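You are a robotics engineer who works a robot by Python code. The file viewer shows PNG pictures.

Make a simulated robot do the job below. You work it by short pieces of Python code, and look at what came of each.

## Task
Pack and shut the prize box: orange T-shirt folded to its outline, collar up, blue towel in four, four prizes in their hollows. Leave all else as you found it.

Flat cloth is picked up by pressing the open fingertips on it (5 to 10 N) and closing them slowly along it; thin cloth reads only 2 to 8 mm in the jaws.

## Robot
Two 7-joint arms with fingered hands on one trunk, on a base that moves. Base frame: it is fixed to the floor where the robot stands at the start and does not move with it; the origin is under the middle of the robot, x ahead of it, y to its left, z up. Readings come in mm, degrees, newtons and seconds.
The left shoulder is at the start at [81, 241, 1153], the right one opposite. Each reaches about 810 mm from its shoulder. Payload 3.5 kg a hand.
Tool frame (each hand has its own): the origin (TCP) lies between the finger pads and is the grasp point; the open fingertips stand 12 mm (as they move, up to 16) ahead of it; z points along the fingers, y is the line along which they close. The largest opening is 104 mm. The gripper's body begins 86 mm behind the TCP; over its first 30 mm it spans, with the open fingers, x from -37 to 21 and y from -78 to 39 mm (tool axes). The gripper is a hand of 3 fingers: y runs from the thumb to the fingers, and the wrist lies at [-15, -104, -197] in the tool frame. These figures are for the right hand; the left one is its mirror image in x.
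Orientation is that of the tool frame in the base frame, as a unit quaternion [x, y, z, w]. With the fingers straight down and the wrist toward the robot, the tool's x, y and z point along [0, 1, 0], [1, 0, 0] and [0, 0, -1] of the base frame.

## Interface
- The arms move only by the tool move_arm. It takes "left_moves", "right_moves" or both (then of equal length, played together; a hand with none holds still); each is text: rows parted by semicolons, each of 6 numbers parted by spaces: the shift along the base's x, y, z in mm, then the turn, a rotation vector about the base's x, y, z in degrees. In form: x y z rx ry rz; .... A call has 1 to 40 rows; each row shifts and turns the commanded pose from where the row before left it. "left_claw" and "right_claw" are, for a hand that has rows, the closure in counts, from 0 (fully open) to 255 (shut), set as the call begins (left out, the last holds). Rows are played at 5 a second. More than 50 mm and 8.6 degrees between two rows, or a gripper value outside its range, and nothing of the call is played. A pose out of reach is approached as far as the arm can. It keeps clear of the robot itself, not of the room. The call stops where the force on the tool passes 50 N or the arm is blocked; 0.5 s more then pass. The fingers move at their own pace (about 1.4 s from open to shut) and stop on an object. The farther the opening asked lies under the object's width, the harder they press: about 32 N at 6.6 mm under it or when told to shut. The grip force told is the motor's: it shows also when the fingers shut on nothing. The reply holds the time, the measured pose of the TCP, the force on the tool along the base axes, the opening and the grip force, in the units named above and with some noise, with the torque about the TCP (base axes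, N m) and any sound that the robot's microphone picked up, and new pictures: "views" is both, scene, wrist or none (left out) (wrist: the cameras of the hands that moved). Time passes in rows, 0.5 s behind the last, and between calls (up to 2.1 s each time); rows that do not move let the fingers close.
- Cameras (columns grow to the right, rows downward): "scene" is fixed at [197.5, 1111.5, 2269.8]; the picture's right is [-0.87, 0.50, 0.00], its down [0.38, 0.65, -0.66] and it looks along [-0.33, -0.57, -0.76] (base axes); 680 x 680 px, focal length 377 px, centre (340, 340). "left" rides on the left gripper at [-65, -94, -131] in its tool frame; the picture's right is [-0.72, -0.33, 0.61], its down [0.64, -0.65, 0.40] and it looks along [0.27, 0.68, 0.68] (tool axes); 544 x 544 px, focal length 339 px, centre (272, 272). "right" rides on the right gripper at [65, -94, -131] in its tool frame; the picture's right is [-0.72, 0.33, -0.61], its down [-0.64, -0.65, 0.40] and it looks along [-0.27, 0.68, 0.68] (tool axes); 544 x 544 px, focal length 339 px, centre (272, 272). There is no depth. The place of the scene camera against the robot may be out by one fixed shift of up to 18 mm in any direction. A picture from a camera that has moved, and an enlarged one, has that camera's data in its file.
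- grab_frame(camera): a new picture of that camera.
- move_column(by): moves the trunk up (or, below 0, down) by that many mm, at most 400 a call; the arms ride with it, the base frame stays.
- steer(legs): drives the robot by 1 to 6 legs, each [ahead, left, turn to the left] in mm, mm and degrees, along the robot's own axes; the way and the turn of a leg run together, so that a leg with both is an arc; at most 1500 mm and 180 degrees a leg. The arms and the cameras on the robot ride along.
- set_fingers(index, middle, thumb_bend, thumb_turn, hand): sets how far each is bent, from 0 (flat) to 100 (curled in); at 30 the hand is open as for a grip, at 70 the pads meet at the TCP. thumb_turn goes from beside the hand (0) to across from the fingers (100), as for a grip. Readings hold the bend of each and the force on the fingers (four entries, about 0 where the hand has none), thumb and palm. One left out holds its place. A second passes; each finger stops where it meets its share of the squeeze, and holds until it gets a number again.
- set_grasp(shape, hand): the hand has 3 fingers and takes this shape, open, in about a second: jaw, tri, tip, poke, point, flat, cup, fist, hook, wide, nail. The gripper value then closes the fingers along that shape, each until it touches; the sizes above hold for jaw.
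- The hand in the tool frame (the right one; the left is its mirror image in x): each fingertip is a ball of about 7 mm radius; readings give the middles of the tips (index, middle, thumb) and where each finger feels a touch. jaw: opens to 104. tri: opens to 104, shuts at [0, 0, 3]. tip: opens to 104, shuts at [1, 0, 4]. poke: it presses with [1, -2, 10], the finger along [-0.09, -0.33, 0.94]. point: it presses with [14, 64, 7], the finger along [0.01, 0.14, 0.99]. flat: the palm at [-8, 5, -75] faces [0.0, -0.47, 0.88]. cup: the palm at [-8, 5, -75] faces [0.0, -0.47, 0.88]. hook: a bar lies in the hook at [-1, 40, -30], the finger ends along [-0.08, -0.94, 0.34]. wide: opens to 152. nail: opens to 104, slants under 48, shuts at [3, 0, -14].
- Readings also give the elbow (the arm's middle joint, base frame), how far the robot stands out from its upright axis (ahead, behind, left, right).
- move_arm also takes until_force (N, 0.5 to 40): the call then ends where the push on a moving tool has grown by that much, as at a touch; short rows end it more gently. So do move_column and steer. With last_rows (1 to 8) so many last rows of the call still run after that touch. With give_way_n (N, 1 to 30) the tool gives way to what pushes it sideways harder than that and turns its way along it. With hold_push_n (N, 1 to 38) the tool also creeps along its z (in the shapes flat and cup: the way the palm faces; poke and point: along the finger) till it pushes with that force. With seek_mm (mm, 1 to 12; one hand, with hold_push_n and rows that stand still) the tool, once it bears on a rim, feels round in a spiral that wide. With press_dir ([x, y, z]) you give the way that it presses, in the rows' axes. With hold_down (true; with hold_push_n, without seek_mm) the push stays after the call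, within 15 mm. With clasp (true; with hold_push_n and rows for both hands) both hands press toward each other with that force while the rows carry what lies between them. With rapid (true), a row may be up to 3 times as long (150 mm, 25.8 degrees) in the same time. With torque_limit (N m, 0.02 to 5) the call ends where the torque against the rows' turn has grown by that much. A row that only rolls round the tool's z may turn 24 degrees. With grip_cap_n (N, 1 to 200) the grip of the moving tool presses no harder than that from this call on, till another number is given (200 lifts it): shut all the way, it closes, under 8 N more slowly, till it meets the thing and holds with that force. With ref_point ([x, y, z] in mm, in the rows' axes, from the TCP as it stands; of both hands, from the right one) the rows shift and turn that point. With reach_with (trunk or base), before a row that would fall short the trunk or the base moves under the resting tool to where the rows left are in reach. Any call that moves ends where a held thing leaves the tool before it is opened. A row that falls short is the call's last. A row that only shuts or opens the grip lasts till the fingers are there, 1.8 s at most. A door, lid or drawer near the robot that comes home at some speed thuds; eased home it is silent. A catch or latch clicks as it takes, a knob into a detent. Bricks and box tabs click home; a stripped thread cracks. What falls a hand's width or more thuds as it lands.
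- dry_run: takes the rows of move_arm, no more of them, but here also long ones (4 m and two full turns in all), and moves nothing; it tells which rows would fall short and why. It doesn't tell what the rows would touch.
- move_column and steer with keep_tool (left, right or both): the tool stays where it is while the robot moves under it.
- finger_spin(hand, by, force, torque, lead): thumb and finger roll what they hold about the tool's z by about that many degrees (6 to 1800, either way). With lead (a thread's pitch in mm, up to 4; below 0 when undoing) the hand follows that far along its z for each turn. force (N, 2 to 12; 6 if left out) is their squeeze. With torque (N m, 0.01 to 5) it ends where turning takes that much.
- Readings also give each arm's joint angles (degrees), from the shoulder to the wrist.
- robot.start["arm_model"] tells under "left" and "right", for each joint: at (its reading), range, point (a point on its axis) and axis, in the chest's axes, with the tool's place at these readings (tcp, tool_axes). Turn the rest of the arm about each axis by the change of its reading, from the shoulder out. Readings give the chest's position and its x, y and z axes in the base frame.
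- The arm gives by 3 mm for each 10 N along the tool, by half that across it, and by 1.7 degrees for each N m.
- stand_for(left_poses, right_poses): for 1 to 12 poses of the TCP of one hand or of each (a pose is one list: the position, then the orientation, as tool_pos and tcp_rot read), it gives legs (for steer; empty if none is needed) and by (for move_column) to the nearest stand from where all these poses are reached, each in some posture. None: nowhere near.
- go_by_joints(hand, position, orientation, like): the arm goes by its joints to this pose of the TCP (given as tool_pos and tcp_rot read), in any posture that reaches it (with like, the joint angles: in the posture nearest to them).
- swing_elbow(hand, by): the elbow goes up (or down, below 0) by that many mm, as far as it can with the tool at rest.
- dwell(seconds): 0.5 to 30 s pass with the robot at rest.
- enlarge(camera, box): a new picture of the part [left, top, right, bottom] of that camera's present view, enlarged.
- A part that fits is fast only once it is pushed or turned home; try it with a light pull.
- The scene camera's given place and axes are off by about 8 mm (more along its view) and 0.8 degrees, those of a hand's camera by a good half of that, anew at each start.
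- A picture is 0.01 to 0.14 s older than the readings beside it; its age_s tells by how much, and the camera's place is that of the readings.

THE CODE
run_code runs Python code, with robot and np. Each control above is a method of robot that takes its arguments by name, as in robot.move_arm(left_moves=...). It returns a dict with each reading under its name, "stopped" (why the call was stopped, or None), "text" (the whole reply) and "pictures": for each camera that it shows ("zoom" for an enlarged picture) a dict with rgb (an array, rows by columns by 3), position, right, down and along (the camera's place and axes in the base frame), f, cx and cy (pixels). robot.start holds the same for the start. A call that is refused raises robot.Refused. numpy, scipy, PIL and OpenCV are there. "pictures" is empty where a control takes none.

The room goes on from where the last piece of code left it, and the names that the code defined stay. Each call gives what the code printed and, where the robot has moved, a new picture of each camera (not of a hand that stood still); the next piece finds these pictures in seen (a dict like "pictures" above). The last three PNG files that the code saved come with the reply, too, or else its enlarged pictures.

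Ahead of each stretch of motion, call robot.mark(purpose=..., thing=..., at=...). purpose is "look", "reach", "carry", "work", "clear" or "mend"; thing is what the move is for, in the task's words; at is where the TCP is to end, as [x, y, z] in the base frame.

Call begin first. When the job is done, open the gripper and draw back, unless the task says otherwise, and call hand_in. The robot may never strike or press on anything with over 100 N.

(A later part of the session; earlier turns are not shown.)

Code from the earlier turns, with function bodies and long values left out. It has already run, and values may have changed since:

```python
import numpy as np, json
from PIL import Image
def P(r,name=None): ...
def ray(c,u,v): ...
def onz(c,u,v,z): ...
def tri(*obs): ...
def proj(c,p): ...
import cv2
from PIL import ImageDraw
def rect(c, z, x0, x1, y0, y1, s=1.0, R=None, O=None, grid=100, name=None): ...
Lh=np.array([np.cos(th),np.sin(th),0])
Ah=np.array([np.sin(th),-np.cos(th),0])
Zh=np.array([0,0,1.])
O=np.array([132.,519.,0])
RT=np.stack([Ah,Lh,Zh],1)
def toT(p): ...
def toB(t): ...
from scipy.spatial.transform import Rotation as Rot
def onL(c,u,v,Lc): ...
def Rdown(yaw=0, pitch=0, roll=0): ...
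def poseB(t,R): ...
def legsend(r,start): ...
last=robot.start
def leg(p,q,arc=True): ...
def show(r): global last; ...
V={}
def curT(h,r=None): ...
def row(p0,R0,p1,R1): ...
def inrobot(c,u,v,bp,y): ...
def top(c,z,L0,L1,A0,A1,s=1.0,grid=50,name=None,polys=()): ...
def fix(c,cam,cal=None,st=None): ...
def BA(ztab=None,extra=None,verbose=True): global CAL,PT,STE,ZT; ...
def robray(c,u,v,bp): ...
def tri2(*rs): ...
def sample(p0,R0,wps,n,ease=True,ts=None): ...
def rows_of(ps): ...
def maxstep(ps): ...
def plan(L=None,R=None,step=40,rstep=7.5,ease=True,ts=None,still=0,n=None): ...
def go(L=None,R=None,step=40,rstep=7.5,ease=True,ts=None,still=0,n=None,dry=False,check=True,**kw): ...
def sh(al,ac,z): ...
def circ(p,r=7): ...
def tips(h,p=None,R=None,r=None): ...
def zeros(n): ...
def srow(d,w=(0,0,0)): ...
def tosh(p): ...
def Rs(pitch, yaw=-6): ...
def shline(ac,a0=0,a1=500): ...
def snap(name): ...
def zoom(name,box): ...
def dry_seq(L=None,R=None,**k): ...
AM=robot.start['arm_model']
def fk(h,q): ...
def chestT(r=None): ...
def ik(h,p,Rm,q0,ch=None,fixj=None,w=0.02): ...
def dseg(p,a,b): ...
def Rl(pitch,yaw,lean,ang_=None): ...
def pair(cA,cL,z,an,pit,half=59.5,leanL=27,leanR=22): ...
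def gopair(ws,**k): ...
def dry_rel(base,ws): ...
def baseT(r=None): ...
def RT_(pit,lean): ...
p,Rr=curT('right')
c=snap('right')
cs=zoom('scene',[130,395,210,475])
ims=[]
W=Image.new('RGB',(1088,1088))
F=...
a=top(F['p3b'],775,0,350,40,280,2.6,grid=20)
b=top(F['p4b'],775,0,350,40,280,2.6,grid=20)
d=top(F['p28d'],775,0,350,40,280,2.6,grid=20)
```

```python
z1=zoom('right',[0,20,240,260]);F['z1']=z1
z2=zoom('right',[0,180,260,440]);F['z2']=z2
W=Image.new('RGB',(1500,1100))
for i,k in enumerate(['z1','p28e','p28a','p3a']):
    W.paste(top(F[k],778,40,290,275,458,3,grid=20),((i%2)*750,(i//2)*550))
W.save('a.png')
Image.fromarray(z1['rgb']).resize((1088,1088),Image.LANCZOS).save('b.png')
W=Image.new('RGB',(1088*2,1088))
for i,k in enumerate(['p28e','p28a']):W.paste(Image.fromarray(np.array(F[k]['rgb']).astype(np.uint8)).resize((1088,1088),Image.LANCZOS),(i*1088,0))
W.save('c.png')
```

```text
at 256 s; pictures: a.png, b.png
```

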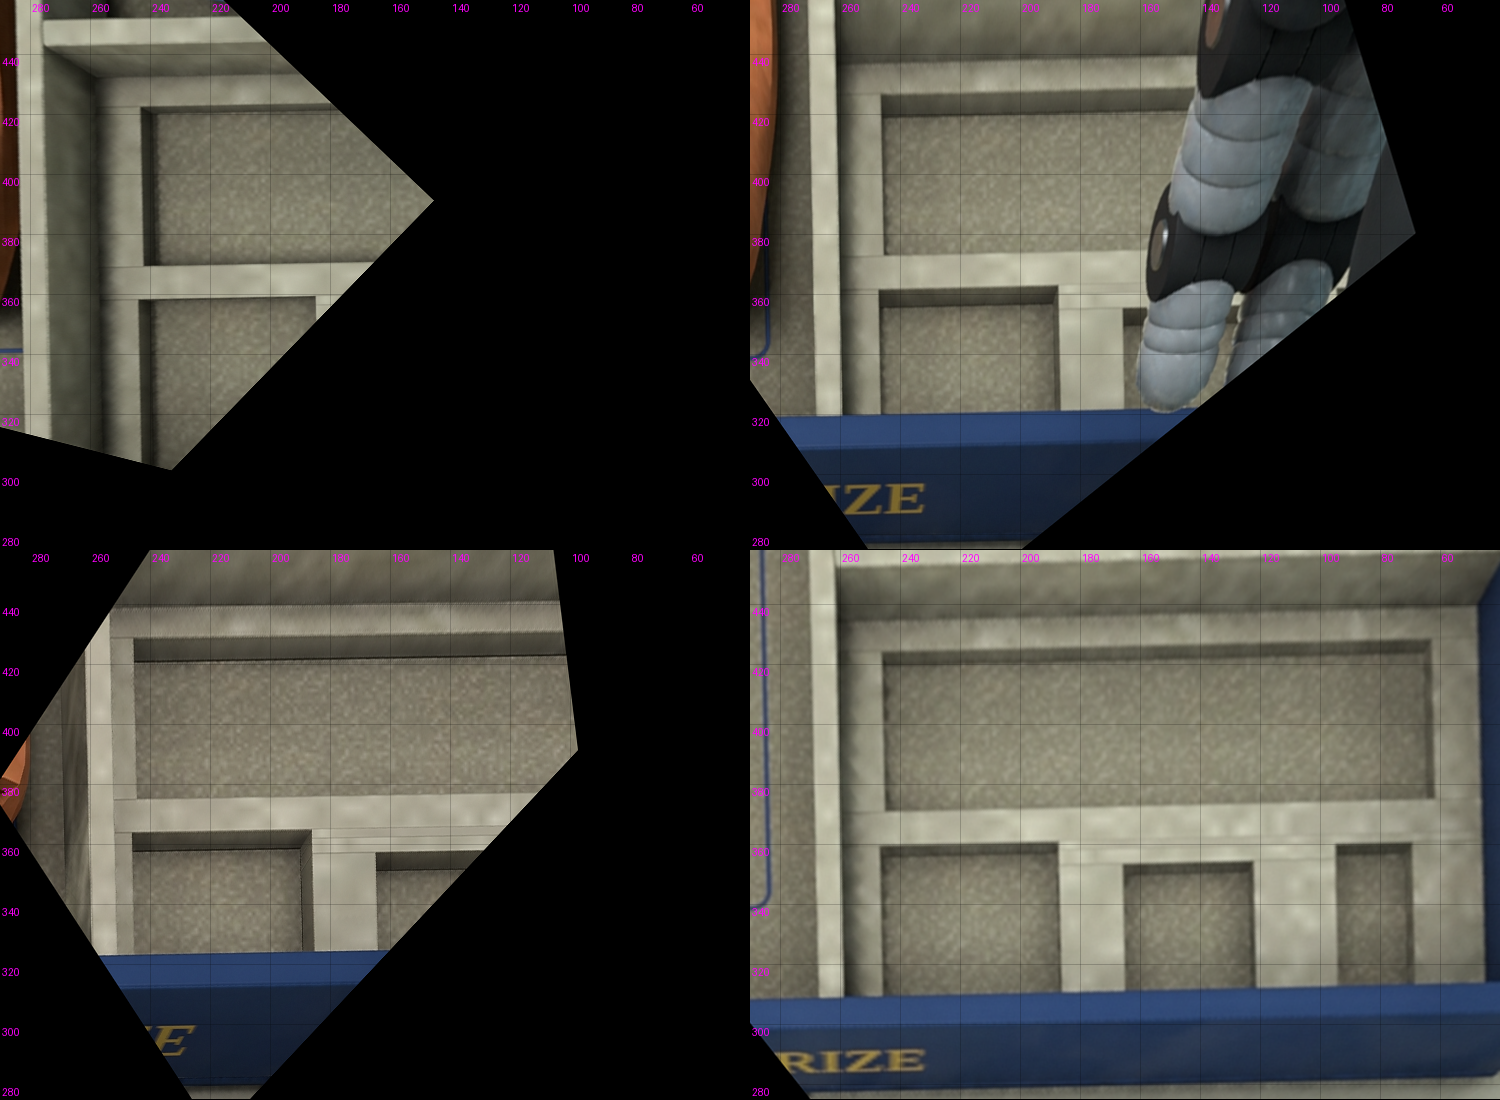

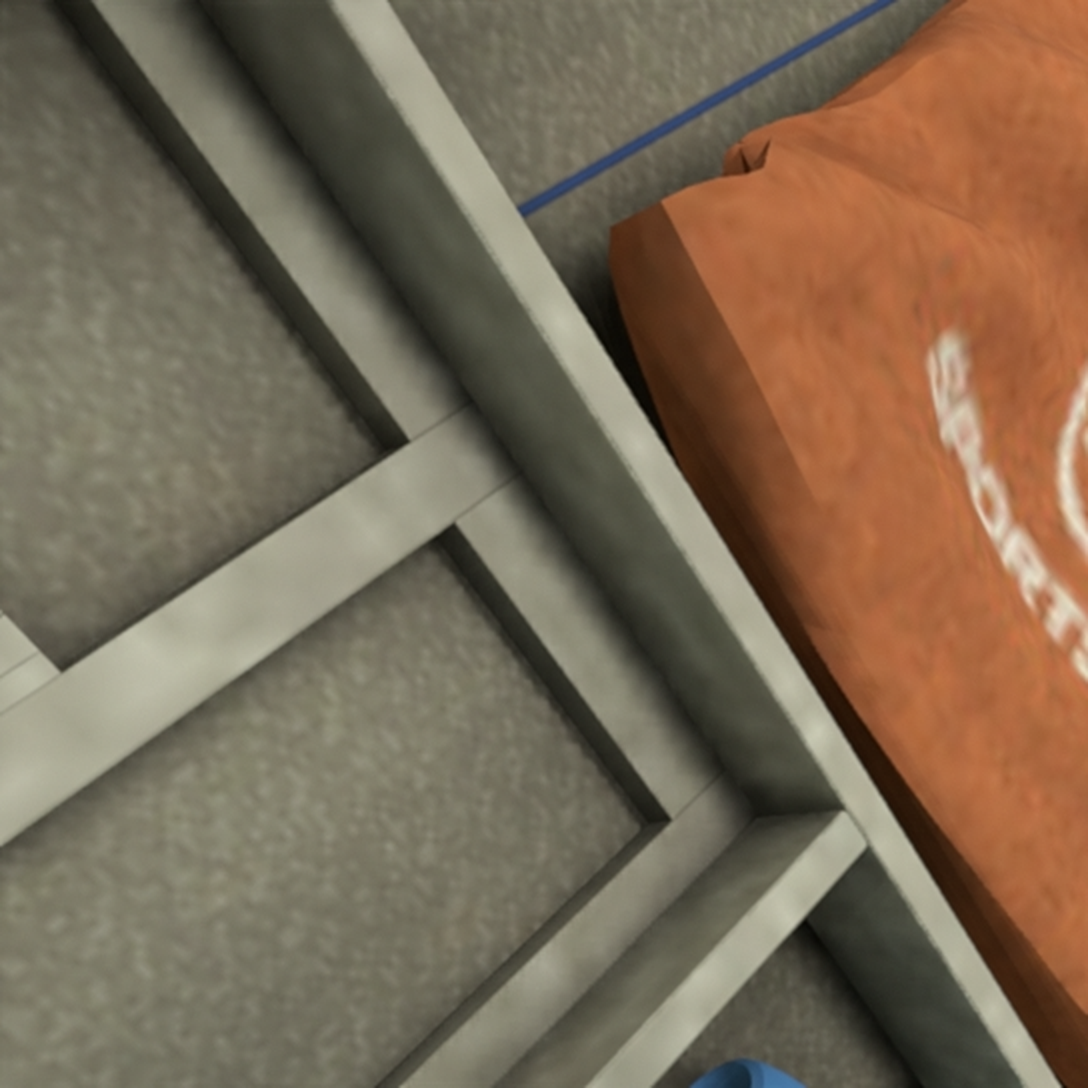

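```python
def toolview(c,h,x,y0=-80,y1=90,z0=-110,z1=25,s=6,pose=None):
    p,Rm=pose or curT(h)
    W=int((y1-y0)*s);H=int((z1-z0)*s)
    Y,Z=np.meshgrid(y0+(np.arange(W)+.5)/s,z0+(np.arange(H)+.5)/s)
    Pt=np.stack([np.full_like(Y,x),Y,Z],-1)@Rm.T+p
    Q=O+Pt[...,0:1]*Ah+Pt[...,1:2]*Lh+Pt[...,2:3]*Zh-c['position']
    zz=Q@c['along'];mu=c['cx']+c['f']*(Q@c['right'])/zz-.5;mv=c['cy']+c['f']*(Q@c['down'])/zz-.5
    mu[zz<=1]=-10
    I=Image.fromarray(cv2.remap(np.ascontiguousarray(c['rgb']).astype(np.uint8),mu.astype(np.float32),mv.astype(np.float32),cv2.INTER_CUBIC));d=ImageDraw.Draw(I,'RGBA')
    for g in range(int(np.ceil(y0/10)*10),y1,10):
        d.line([((g-y0)*s,0),((g-y0)*s,H)],fill=(255,255,255,60));d.text(((g-y0)*s+2,2),str(g),fill=(255,0,255,255))
    for g in range(int(np.ceil(z0/10)*10),z1,10):
        d.line([(0,(g-z0)*s),(W,(g-z0)*s)],fill=(255,255,255,60));d.text((2,(g-z0)*s+2),str(g),fill=(255,0,255,255))
    for t in last[h+'_fingertips']:
        d.ellipse([(t[1]-7-y0)*s,(t[2]-7-z0)*s,(t[1]+7-y0)*s,(t[2]+7-z0)*s],outline=(255,0,0,255))
    return I
z3=zoom('right',[200,160,480,440])
toolview(z3,'right',6).save('a.png')
Image.fromarray(z3['rgb']).resize((1000,1000),Image.LANCZOS).save('b.png')
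print(last['right_fingertips'],last['right_bend'])
cs=zoom('scene',[25,510,95,580]);Image.fromarray(cs['rgb']).save('c.png')
print(robot.start['text'][:200]);print([k for k in robot.start.keys()])
```

```text
[[5.8, 32.4, 4.4], [-10.7, 32.0, 3.7], [0.0, -34.0, 3.9]] [50.0, 51.0, 50.0, 100.0]
time: 0.0
left_tool_pos: [501.1, 265.2, 1141.4]
left_tcp_rot: [0.707, 0.707, 0.0, 0.0]
left_force: [0.8, -0.9, 0.0]
left_ft_torque: [0.02, 0.01, 0.02]
left_grip_width: 103.7
left_finger_force: 0.1
lef
['stopped', 'text', 'time', 'left_tool_pos', 'left_tcp_rot', 'left_force', 'left_ft_torque', 'left_grip_width', 'left_finger_force', 'left_shape', 'left_bend', 'left_finger forces', 'left_fingertips', 'left_joint angles', 'left_elbow', 'right_tool_pos', 'right_tcp_rot', 'right_force', 'right_ft_torque', 'right_grip_width', 'right_finger_force', 'right_shape', 'right_bend', 'right_finger forces', 'right_fingertips', 'right_joint angles', 'right_elbow', 'trunk travel left (down, up)', 'robot x, y, heading', 'stands out', 'chest position', 'chest axes', 'pictures', 'arm_model']
at 256 s; pictures: a.png, b.png, c.png
```

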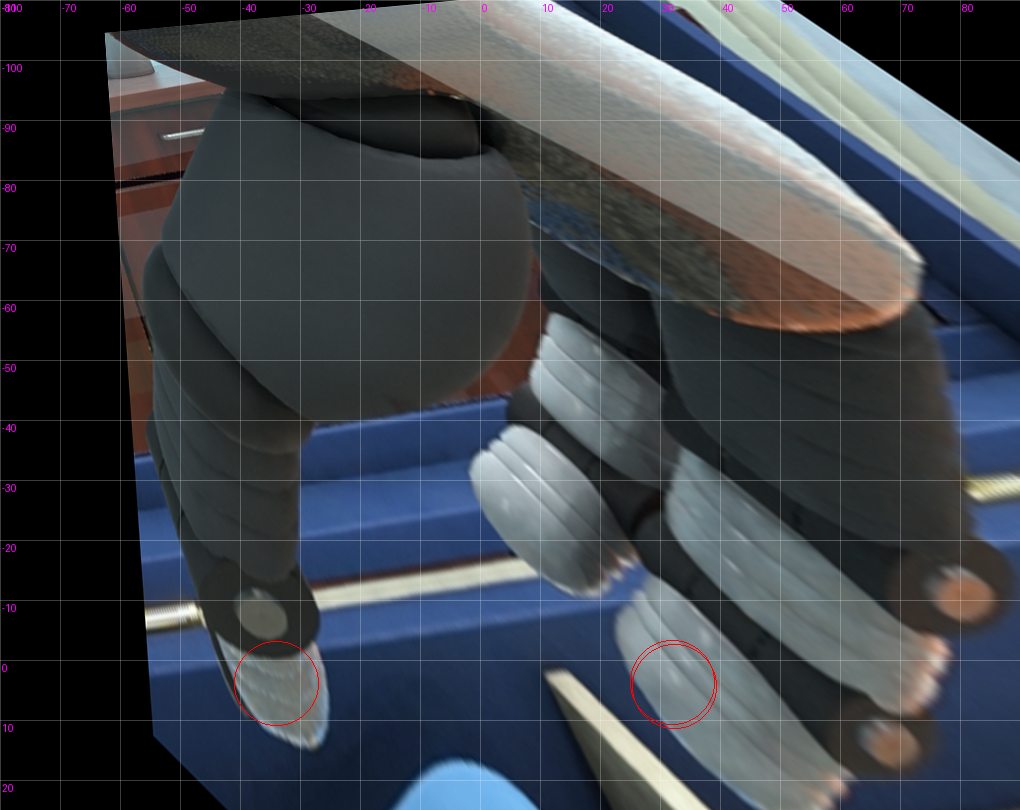

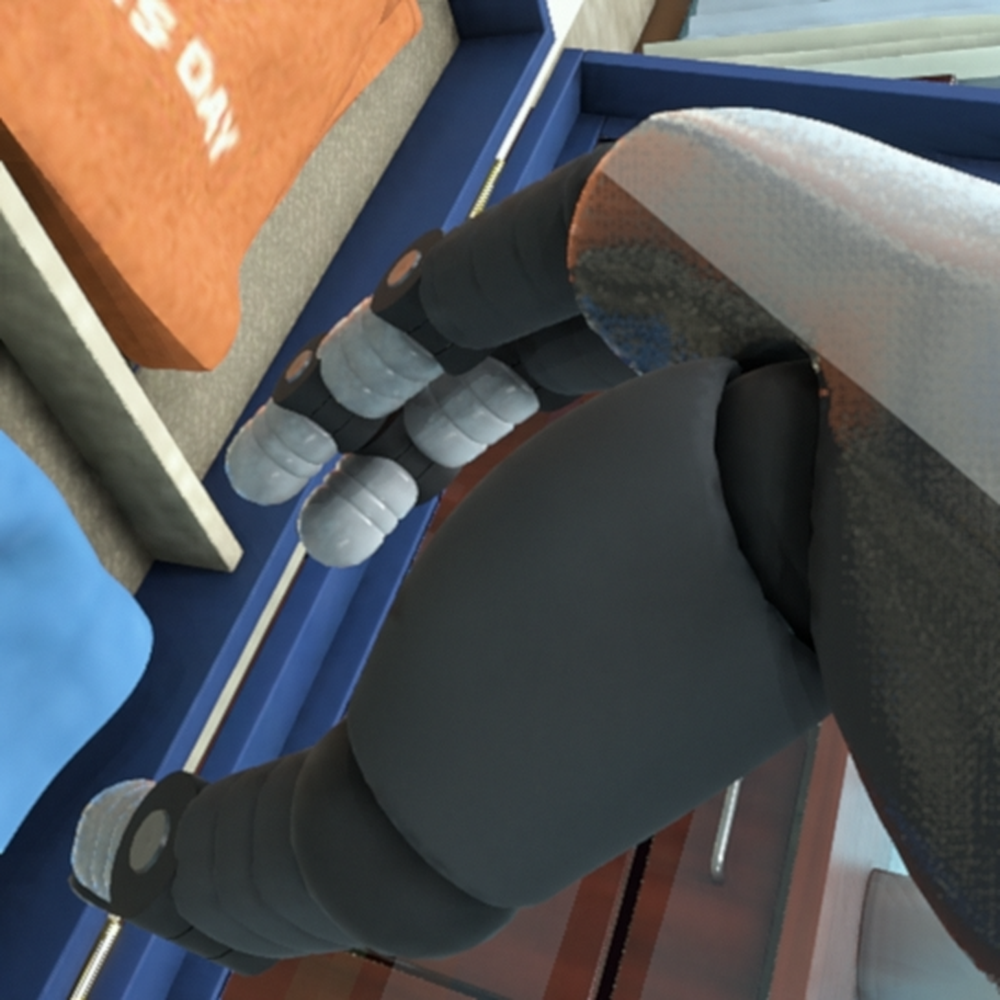

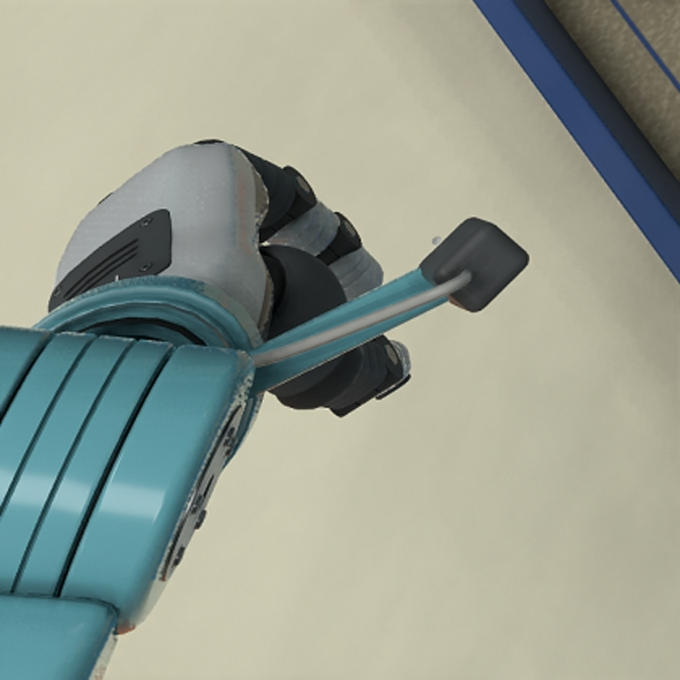

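```python
print(AM['right']['range'])
poses={'pp':([149,53,778],Rs(0,94)),'pl':([398,155,790],Rs(12,1.3)),'wp':([168,120,776],Rs(-8,94)),'wl':([345,82,788],Rs(-10,91)),'mp':([203,191,772],Rs(0,90)),'ml':([329,216,790],Rs(5,90)),'tp':([226,303,822],Rs(0,10)),'tl':([331,144,833],Rs(0,49))}
cp,cR=chestT();b0=baseT()
q0=np.array(last['right_joint angles'])
lo,hi=np.array(AM['right']['range']).T
for bA,bL,dz in [(-250,289,0),(-270,289,0),(-290,289,0),(-270,330,0),(-270,250,0),(-270,289,-60)]:
    ch=(cp+np.array([bA-b0[0],bL-b0[1],dz]),cR);print('base',bA,bL,dz)
    for k,(p,Rm) in poses.items():
        q,e,el=ik('right',p,Rm,q0,ch=ch)
        print('  ',k,round(e,1),q.round(0),'margin',np.minimum(q-lo,hi-q).min().round(0),'elb',el.round(0))
```

```text
[[-66.0, 170.0], [-23.0, 147.0], [-147.0, 147.0], [2.0, 144.0], [-164.0, 164.0], [-115.0, 115.0], [-172.0, 172.0]]
base -250 289 0
   pp 0.0 [  84.   65. -104.  107.  113.  -45.  -71.] margin 37.0 elb [ -21. -210. 1100.]
   pl 0.0 [ 62.  27. -68.  84.  15. -60.  62.] margin 50.0 elb [ 60. -63. 983.]
   wp 0.0 [  91.   50. -110.  107.   97.  -44.  -46.] margin 37.0 elb [  43. -163. 1104.]
   wl 0.0 [ 85.  28. -92.  50. 113. -66. -77.] margin 48.0 elb [ 104.  -65. 1076.]
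   mp 0.0 [  85.   40. -104.   97.  103.  -38.  -46.] margin 43.0 elb [  70. -124. 1079.]
   ml 0.0 [ 80.  21. -86.  55. 117. -57. -73.] margin 44.0 elb [ 106.  -34. 1050.]
   tp 0.0 [ 67.  16. -81. 108.  24. -89.  74.] margin 26.0 elb [ 86.  -6. 992.]
   tl 0.0 [  93.   41. -102.   88.   85.  -36.   -1.] margin 45.0 elb [  77. -126. 1112.]
base -270 289 0
   pp 0.0 [  83.   62. -102.  102.  115.  -47.  -73.] margin 42.0 elb [ -30. -203. 1095.]
   pl 0.0 [ 64.  25. -69.  78.  17. -56.  60.] margin 48.0 elb [ 50. -52. 991.]
   wp 0.0 [  90.   48. -108.  102.  101.  -45.  -50.] margin 39.0 elb [  30. -155. 1101.]
   wl 0.0 [ 85.  21. -89.  36. 113. -71. -84.] margin 34.0 elb [  94.  -31. 1072.]
   mp 0.0 [  84.   38. -102.   92.  106.  -41.  -51.] margin 45.0 elb [  55. -115. 1074.]
   ml 0.0 [ 80.  16. -83.  44. 118. -61. -78.] margin 39.0 elb [  93.   -7. 1049.]
   tp 0.0 [ 69.  16. -81. 104.  26. -86.  73.] margin 29.0 elb [  72.   -4. 1001.]
   tl 0.0 [  94.   38. -103.   82.   91.  -36.   -6.] margin 44.0 elb [  66. -112. 1114.]
base -290 289 0
   pp 0.0 [  83.   59. -100.   97.  116.  -50.  -75.] margin 47.0 elb [ -39. -195. 1091.]
   pl 0.0 [ 67.  22. -71.  71.  19. -53.  59.] margin 45.0 elb [  41.  -39. 1000.]
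   wp 0.0 [  89.   46. -106.   97.  104.  -47.  -53.] margin 41.0 elb [  17. -146. 1097.]
   wl 4.5 [ 85.   9. -84.  12. 111. -76. -95.] margin 10.0 elb [  85.   31. 1072.]
   mp 0.0 [ 83.  36. -99.  86. 108. -44. -55.] margin 48.0 elb [  40. -105. 1069.]
   ml 0.1 [ 81.   7. -80.  25. 118. -68. -87.] margin 23.0 elb [  80.   40. 1053.]
   tp 0.0 [ 72.  15. -82.  99.  28. -83.  72.] margin 32.0 elb [  57.   -1. 1010.]
   tl 0.0 [  93.   35. -102.   75.   97.  -37.  -13.] margin 45.0 elb [  54.  -98. 1112.]
base -270 330 0
   pp 0.0 [  83.   66. -101.   98.  119.  -51.  -81.] margin 45.0 elb [ -48. -173. 1099.]
   pl 0.0 [ 63.  30. -66.  80.  19. -54.  57.] margin 53.0 elb [ 38. -37. 991.]
   wp 0.0 [  89.   53. -107.  102.  104.  -47.  -57.] margin 40.0 elb [   9. -135. 1103.]
   wl 0.0 [ 84.  23. -88.  32. 114. -73. -89.] margin 30.0 elb [  91.   -1. 1072.]
   mp 0.0 [  83.   44. -100.   92.  109.  -43.  -57.] margin 47.0 elb [  37.  -99. 1076.]
   ml 0.0 [ 80.  21. -83.  45. 120. -64. -81.] margin 43.0 elb [  87.   10. 1050.]
   tp 0.0 [ 68.  23. -79. 109.  26. -85.  71.] margin 30.0 elb [  60.   -1. 1000.]
   tl 0.0 [  94.   42. -103.   81.   97.  -36.  -15.] margin 44.0 elb [  52.  -92. 1116.]
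base -270 250 0
   pp 0.0 [  84.   57. -103.  104.  111.  -44.  -65.] margin 40.0 elb [ -10. -228. 1092.]
   pl 0.0 [ 66.  19. -72.  75.  16. -58.  64.] margin 42.0 elb [ 62. -63. 994.]
   wp 0.0 [  90.   42. -108.  102.   98.  -44.  -42.] margin 39.0 elb [  50. -170. 1099.]
   wl 0.0 [ 85.  17. -90.  37. 112. -69. -79.] margin 35.0 elb [  99.  -53. 1071.]
   mp 0.0 [  85.   33. -103.   91.  103.  -39.  -45.] margin 44.0 elb [  71. -128. 1072.]
   ml 0.0 [ 80.  11. -84.  40. 117. -60. -76.] margin 34.0 elb [  97.  -17. 1048.]
   tp 0.0 [ 71.   9. -83.  98.  26. -86.  75.] margin 29.0 elb [  80.   -6. 1006.]
   tl 0.0 [  93.   33. -102.   81.   86.  -37.    1.] margin 45.0 elb [  79. -129. 1110.]
base -270 289 -60
   pp 0.0 [  91.   66. -101.  108.  116.  -53.  -67.] margin 36.0 elb [ -40. -213. 1061.]
   pl 0.0 [ 73.  28. -73.  84.  24. -62.  61.] margin 51.0 elb [ 64. -68. 968.]
   wp 0.0 [  97.   51. -106.  108.  104.  -51.  -46.] margin 36.0 elb [  24. -166. 1069.]
   wl 0.0 [ 91.  26. -91.  46. 114. -73. -77.] margin 42.0 elb [  94.  -55. 1045.]
   mp 0.0 [  91.   41. -101.   98.  107.  -45.  -45.] margin 46.0 elb [  55. -127. 1047.]
   ml 0.0 [ 86.  21. -85.  53. 119. -63. -70.] margin 44.0 elb [  97.  -29. 1020.]
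   tp 0.0 [ 80.  16. -82. 108.  36. -90.  76.] margin 25.0 elb [ 94.  -6. 990.]
   tl 0.0 [ 101.   40. -102.   86.   94.  -42.   -5.] margin 45.0 elb [  63. -120. 1085.]
at 256 s; pictures: none, as the robot has not moved
```

```python
for k,(p,Rm) in poses.items():
    q,e,el=ik('right',p,Rm,q0)
    print('  ',k,round(e,1),q.round(0),'margin',np.minimum(q-lo,hi-q).min().round(0),'elb',el.round(0))
up=np.array([0,0,90.])
seq=[]
for k in ['pp','pl','wp','wl']:
    p,Rm=poses[k];p=np.array(p,float);seq+=[(p+up,Rm),(p,Rm),(p+up,Rm)]
dry_seq(R=seq)
seq=[]
for k in ['wl','mp','ml','tp','tl']:
    p,Rm=poses[k];p=np.array(p,float);seq+=[(p+up,Rm),(p,Rm),(p+up,Rm)]
dry_seq(R=seq)
```

```text
pp 0.0 [  86.   72. -110.  119.  106.  -40.  -65.] margin 25.0 elb [   3. -229. 1110.]
   pl 0.0 [ 55.  32. -66. 100.  10. -68.  65.] margin 44.0 elb [ 90. -89. 967.]
   wp 0.0 [  90.   55. -113.  120.   85.  -41.  -34.] margin 24.0 elb [  79. -183. 1104.]
   wl 0.0 [ 88.  40. -99.  76. 111. -57. -65.] margin 48.0 elb [ 134. -122. 1092.]
   mp 0.0 [  86.   45. -109.  112.   89.  -34.  -31.] margin 32.0 elb [ 113. -146. 1085.]
   ml 0.0 [ 81.  32. -93.  78. 114. -47. -61.] margin 50.0 elb [ 147.  -86. 1059.]
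   tp 0.0 [ 61.  16. -80. 119.  17. -99.  77.] margin 16.0 elb [124.  -4. 963.]
   tl 0.0 [ 87.  49. -95. 105.  70. -41.  13.] margin 39.0 elb [ 105. -158. 1096.]
every row is in reach
every row is in reach
at 256 s; pictures: scene
```

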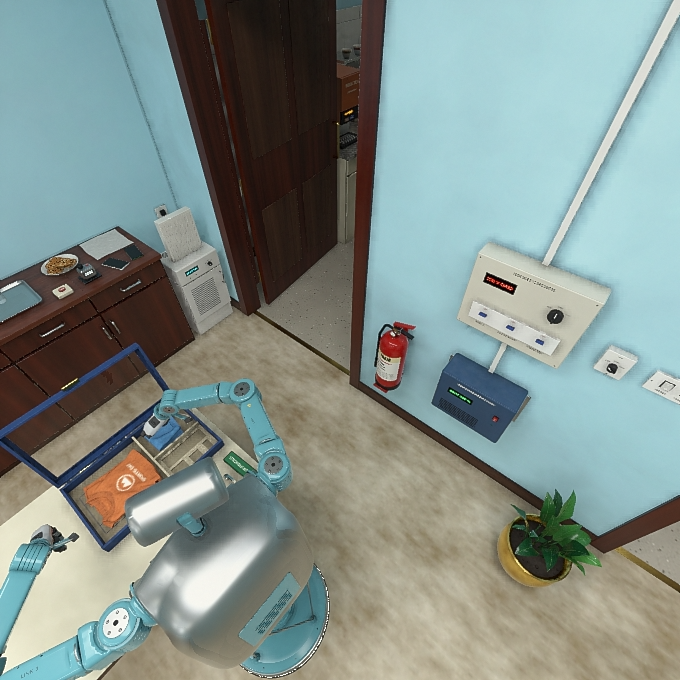

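```python
def camat(h,p,Rm):
    c0=snap(h);p0,R0=curT(h)
    pc=R0.T@(toT(c0['position'])-p0);ax={k:R0.T@(RT.T@c0[k]) for k in('right','down','along')}
    o=dict(c0);o['position']=toB(np.array(p,float)+Rm@pc)
    for k in ax:o[k]=RT@(Rm@ax[k])
    return o
HP={'pfl':(424,246,778),'pfr':(428,63,778),'pnr':(375,62,778),'wn':(303,69,778),'mn':(300,246,778),'tn':(310,122,778)}
for p,Rm in [((380,110,900),Rl(-8,92,8,0)),((360,100,895),Rl(-8,92,8,0)),((340,95,890),Rl(-8,92,5,0)),((360,80,895),Rl(-5,92,5,0))]:
    cc=camat('right',p,Rm);print(p,toT(cc['position']),{k:proj(cc,toB(v)).round(0).tolist() for k,v in HP.items()})
```

```text
(380, 110, 900) [ 293.    30.  1037.1] {'pfl': [276.0, 273.0], 'pfr': [176.0, 442.0], 'pnr': [121.0, 403.0], 'wn': [40.0, 329.0], 'mn': [195.0, 180.0], 'tn': [109.0, 279.0]}
(360, 100, 895) [ 273.    20.  1032.1] {'pfl': [294.0, 278.0], 'pfr': [205.0, 444.0], 'pnr': [154.0, 407.0], 'wn': [80.0, 336.0], 'mn': [218.0, 189.0], 'tn': [141.0, 287.0]}
(340, 95, 890) [ 260.3   15.  1031.4] {'pfl': [316.0, 290.0], 'pfr': [237.0, 457.0], 'pnr': [188.0, 421.0], 'wn': [117.0, 354.0], 'mn': [240.0, 206.0], 'tn': [172.0, 304.0]}
(360, 80, 895) [ 281.    -7.6 1032.2] {'pfl': [300.0, 276.0], 'pfr': [223.0, 432.0], 'pnr': [173.0, 395.0], 'wn': [102.0, 326.0], 'mn': [224.0, 192.0], 'tn': [157.0, 281.0]}
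at 256 s; pictures: none, as the robot has not moved
```

```python
robot.mark(purpose='reach',thing='pencil box',at=list(toB([149,53,778])))
r=go(R=[(np.array([378,115,898.]),Rl(-8,92,12,0))],step=40,right_claw=90)
F['h0']=snap('right');F['h1']=zoom('right',[0,130,330,460]);F['h2']=zoom('right',[10,250,230,470])
W=Image.new('RGB',(1500,1100))
top(F['h1'],778,40,290,275,458,5,grid=10).save('a.png')
Image.fromarray(F['h1']['rgb']).resize((1088,1088),Image.LANCZOS).save('b.png')
print(toT(F['h1']['position']))
```

```text
t 257.6 stop None base [-191.4  288.6   -0.2] chest [-127.5  290.6 1151.9] travel [-246.0, 508.0]
  left [303.  598.8 964.2] F [0.1 0.7 0.6] w 19.3 gf 0.0 ff [0.1, 0.0, 0.0, 0.0, 0.0, 0.0] j [99.1, 74.4, -86.1, 125.5, 61.6, -69.9, 56.1] elb [   1.5  814.1 1151.7]
  right [377.1 116.4 897.4] F [-0.1  0.1  0.7] w 66.5 gf 0.0 ff [0.0, 0.0, 0.1, 0.0, 0.1, 0.0] j [99.8, 42.1, -97.5, 86.9, 106.2, -54.8, -56.7] elb [ 132.3 -133.9 1141.5]
[ 281.2   35.9 1028.5]
at 258 s; pictures: scene, right, a.png, b.png
```

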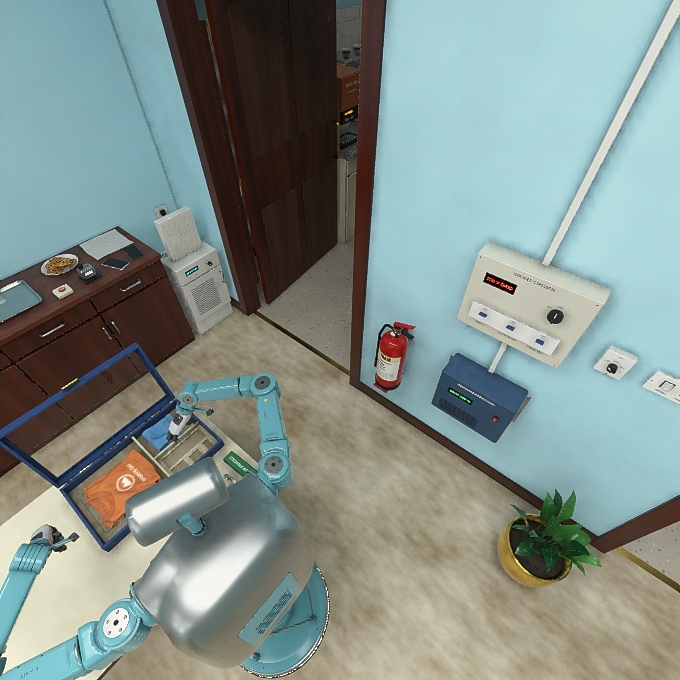

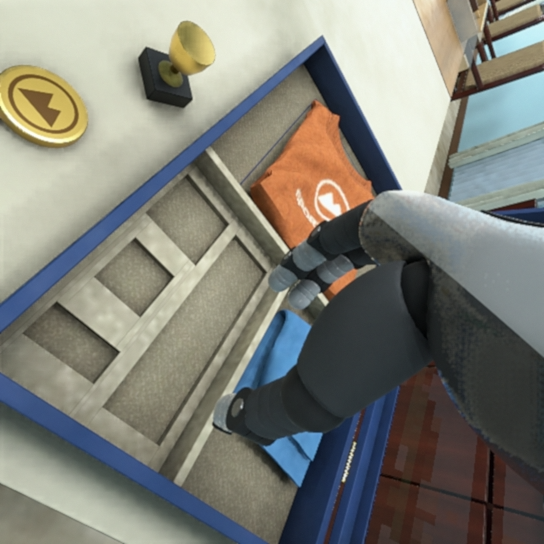

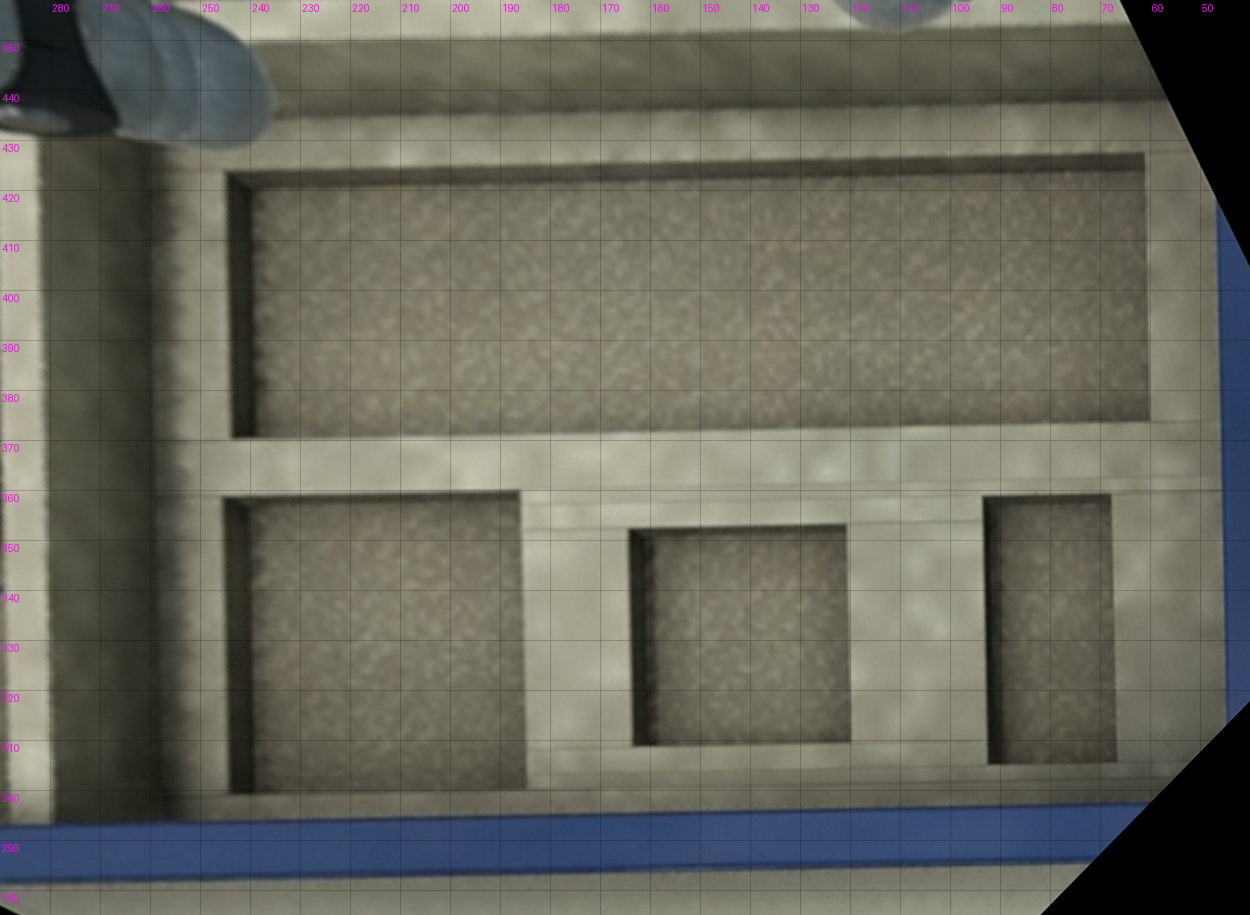

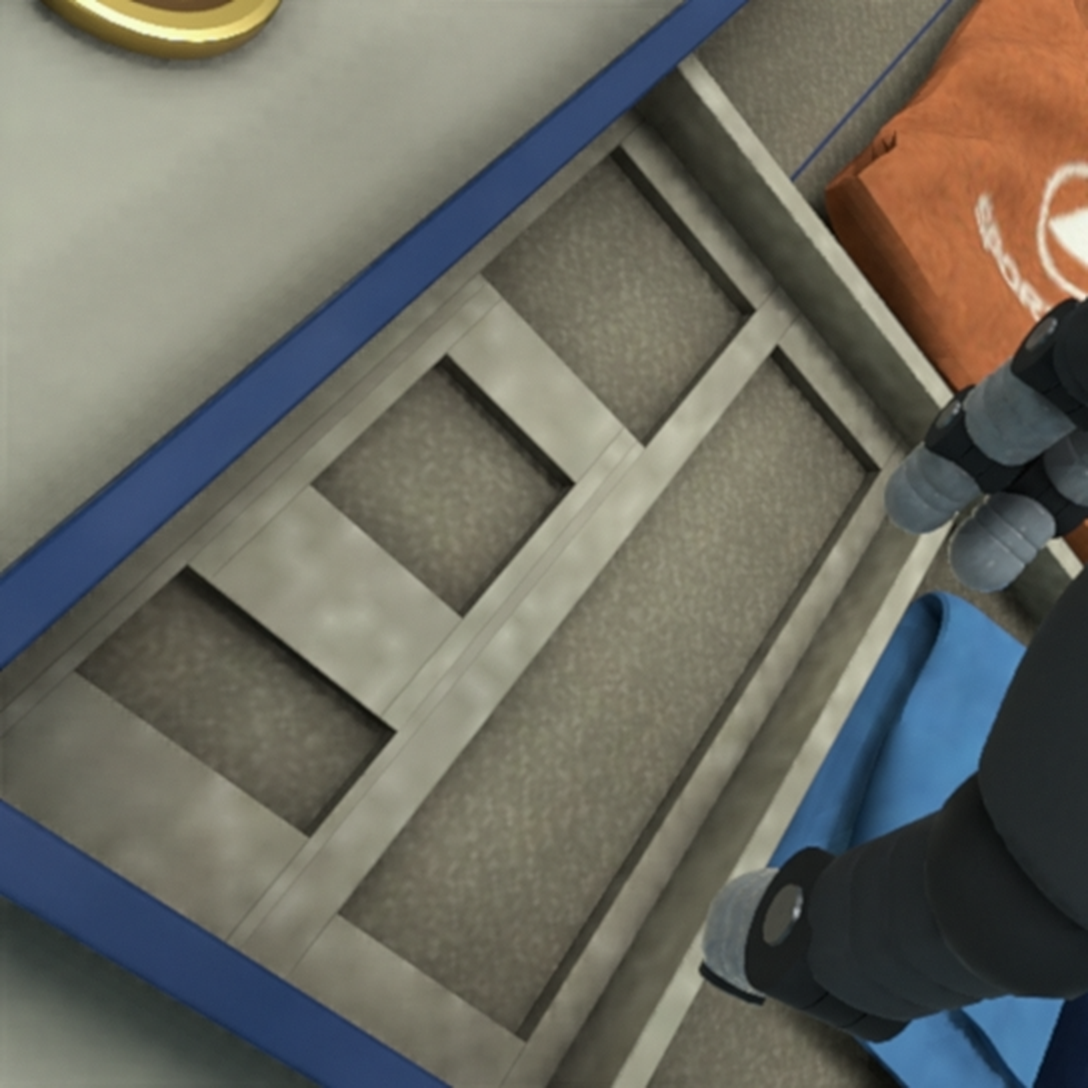

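```python
F['h3']=zoom('right',[125,10,235,120]);F['h4']=zoom('right',[0,50,110,160])
W=Image.new('RGB',(1088,544));W.paste(Image.fromarray(F['h3']['rgb']),(0,0));W.paste(Image.fromarray(F['h4']['rgb']),(544,0));W.save('b.png')
r=go(R=[(np.array([230,70,868.]),Rl(-3,93,4,0)),(np.array([150,52,835.]),Rs(0,94))],step=45)
F['g0']=snap('right');F['g1']=zoom('right',[30,130,380,480])
top(F['g0'],780,0,260,40,280,4,grid=10).save('a.png')
Image.fromarray(F['g1']['rgb']).resize((1088,1088),Image.LANCZOS).save('c.png')
print(toT(F['g1']['position']),tips('right'))
```

```text
t 259.4 stop None base [-191.4  288.6   -0.2] chest [-127.7  290.5 1152.4] travel [-246.0, 508.0]
  left [303.  598.8 964.2] F [-0.4 -0.8  0.4] w 19.3 gf 0.1 ff [0.1, 0.0, 0.0, 0.0, 0.0, 0.0] j [99.0, 74.4, -86.2, 125.5, 61.5, -69.9, 56.1] elb [   1.5  814.1 1151.7]
  right [149.2  49.6 834. ] F [ 0.1 -0.7 -0.1] w 66.6 gf 0.1 ff [0.0, 0.0, 0.0, 0.0, 0.0, 0.0] j [90.7, 76.3, -104.7, 124.3, 107.7, -48.8, -60.1] elb [ -14.7 -234.4 1128.5]
[ 88.  -52.  971.1] [array([140.7,  89.8, 830.4]), array([157.6,  90.7, 831.4]), array([151.2,   7.8, 830.5])]
at 259 s; pictures: scene, right, b.png, a.png, c.png
```

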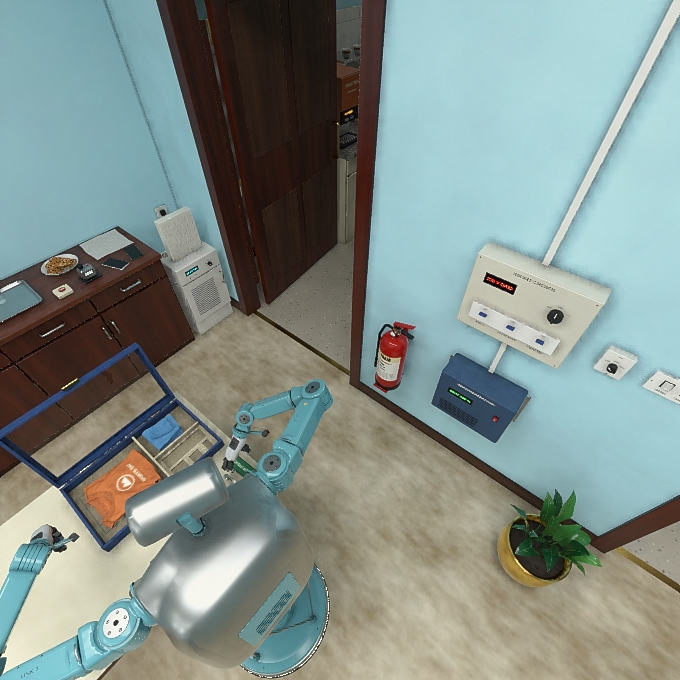

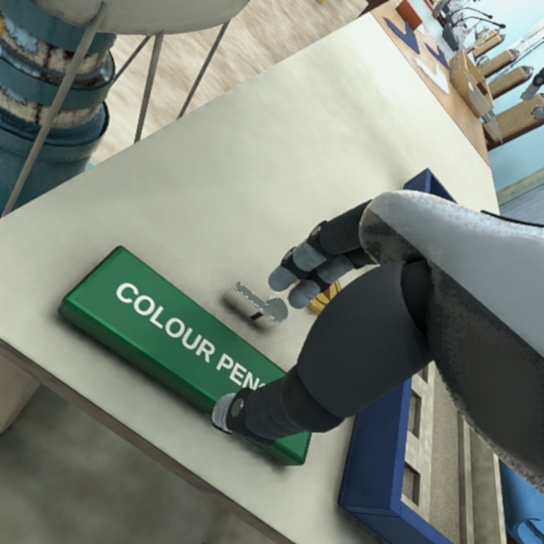

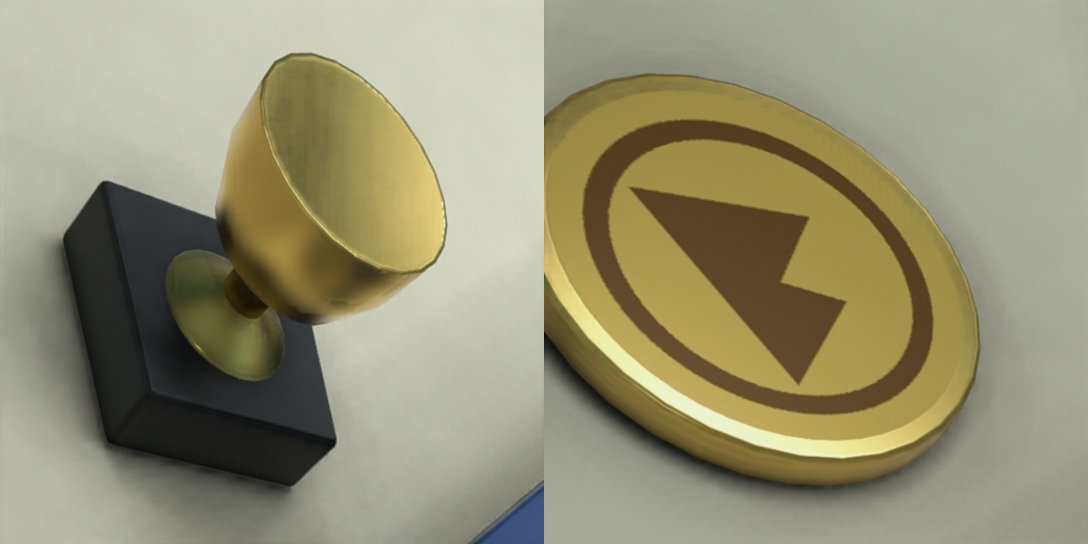

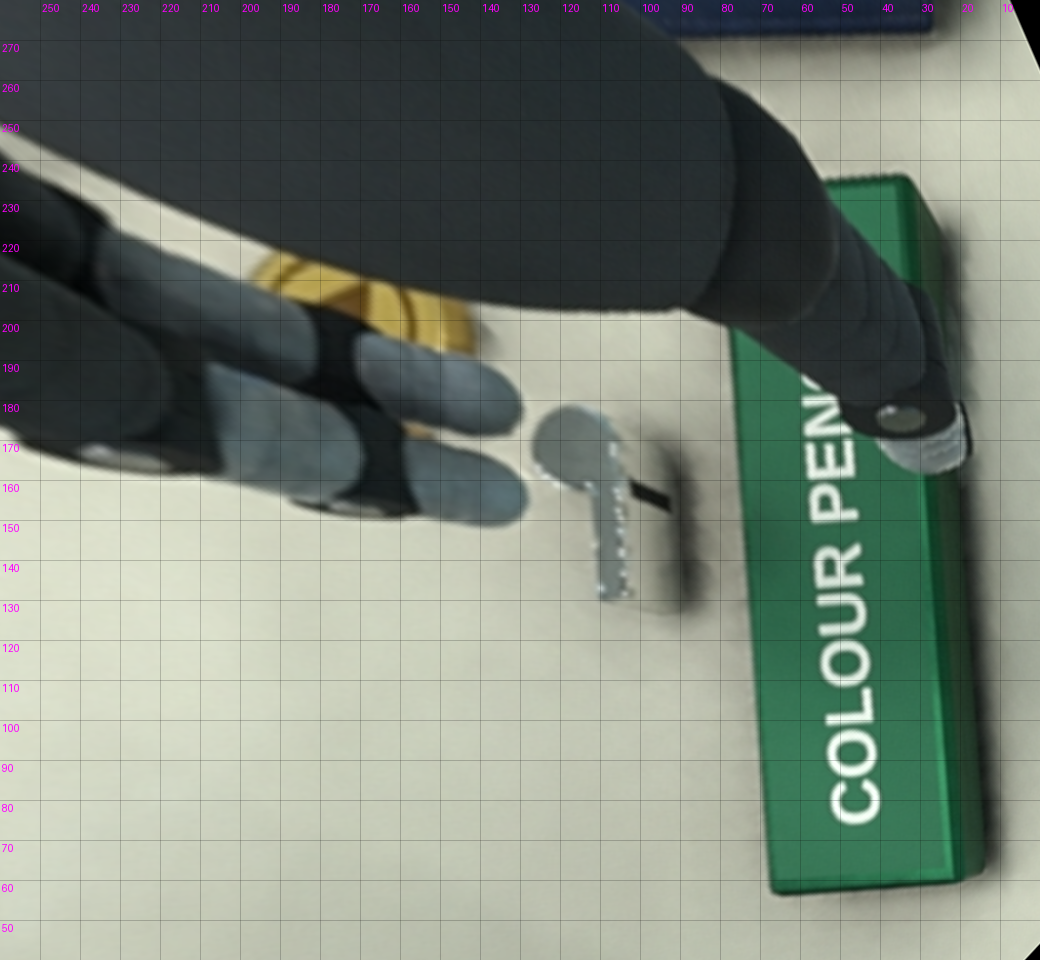

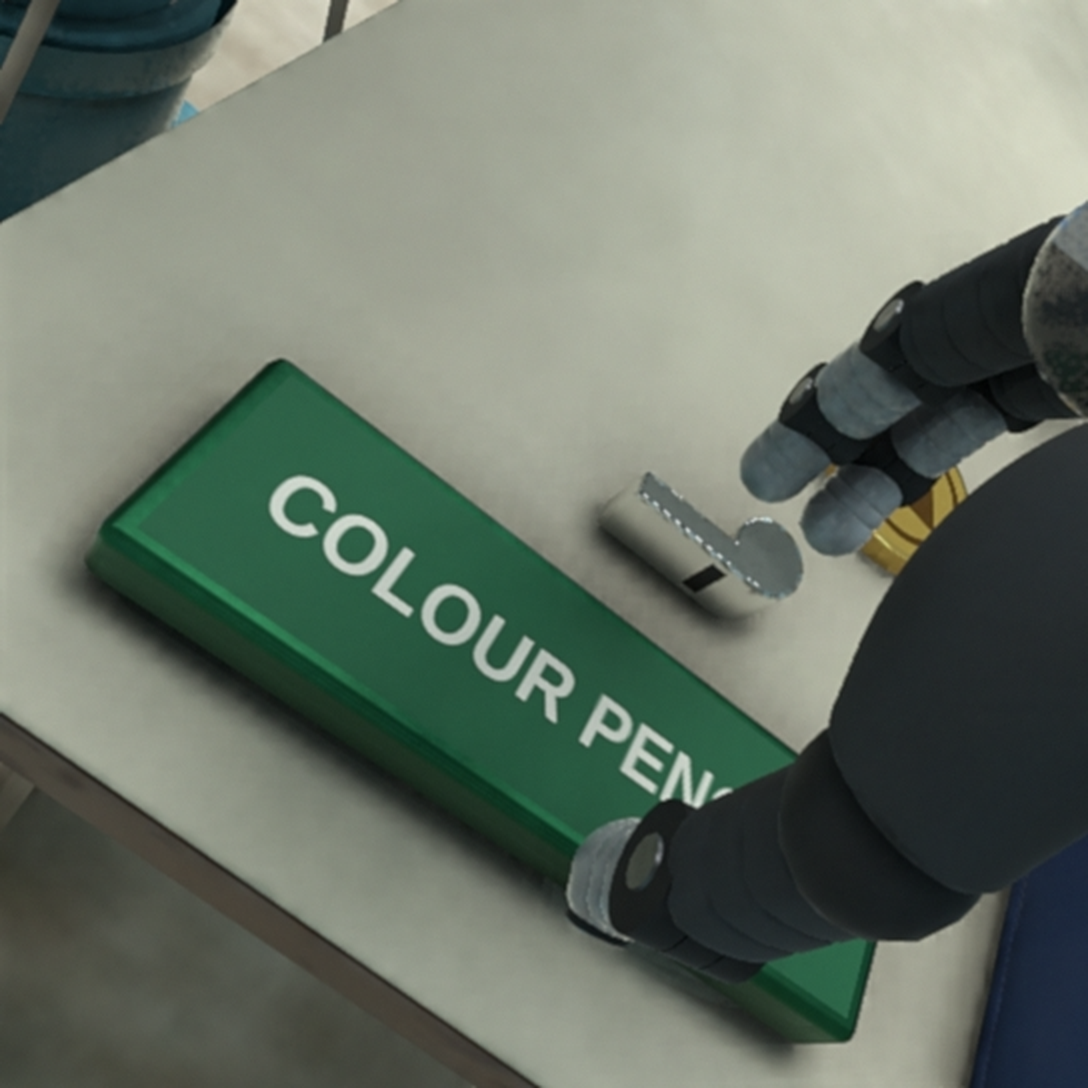

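```python
r=go(R=[(np.array([147,50.2,800.]),Rs(0,93.9)),(np.array([146.7,50.2,778.5]),Rs(0,93.9))],step=16,right_claw=107)
print(tips('right'),Rot.from_matrix(curT('right')[1]@Rs(0,93.9).T).as_rotvec(degrees=True))
r=robot.move_arm(right_moves=zeros(4),right_claw=255,grip_cap_n=15);show(r)
print(tips('right'));print([l for l in r['text'].split('\n') if 'touch' in l])
F['g2']=snap('right')
top(F['g2'],780.5,0,160,40,260,4,grid=10).save('a.png')
```

```text
t 260.8 stop None base [-191.4  288.6   -0.2] chest [-127.6  290.5 1152.4] travel [-246.0, 508.0]
  left [303.1 598.7 964.1] F [-0.1 -0.1  0.5] w 19.3 gf 0.1 ff [0.0, 0.1, 0.1, 0.0, 0.0, 0.2] j [99.0, 74.4, -86.2, 125.5, 61.5, -69.9, 56.1] elb [   1.5  814.1 1151.7]
  right [148.9  49.9 780. ] F [ 0.1  0.2 -0.2] w 60.5 gf 0.0 ff [0.0, 0.0, 0.0, 0.0, 0.0, 0.0] j [83.1, 72.6, -106.8, 119.0, 105.5, -41.9, -65.5] elb [  -2.3 -231.  1108.3]
[array([139.4,  86.3, 775.1]), array([157.5,  87.8, 776.3]), array([151.8,  11.8, 777.7])] [-0.1  0.3  0.3]
t 262.6 stop None base [-191.4  288.6   -0.2] chest [-127.6  290.6 1152.4] travel [-246.0, 508.0]
  left [303.1 598.8 964.1] F [ 0.2  0.3 -0.7] w 19.3 gf 0.1 ff [0.1, 0.0, 0.0, 0.0, 0.0, 0.1] j [99.0, 74.4, -86.2, 125.5, 61.5, -69.9, 56.1] elb [   1.5  814.1 1151.7]
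  right [148.8  49.9 780. ] F [0.2 0.2 0. ] w 44.0 gf 15.1 ff [9.6, 5.0, 0.0, 0.0, 14.6, 0.0] j [83.1, 72.6, -106.8, 119.1, 105.4, -41.8, -65.4] elb [  -2.3 -231.  1108.3]
[array([140.3,  77.1, 775.8]), array([157.7,  80.2, 775.4]), array([151.2,  19.2, 776.5])]
['right_touch: [[6.7, 23.1, 4.7], [-10.8, 23.3, 4.4], [-0.9, -26.0, 4.0]]']
at 263 s; pictures: scene, right, a.png
```

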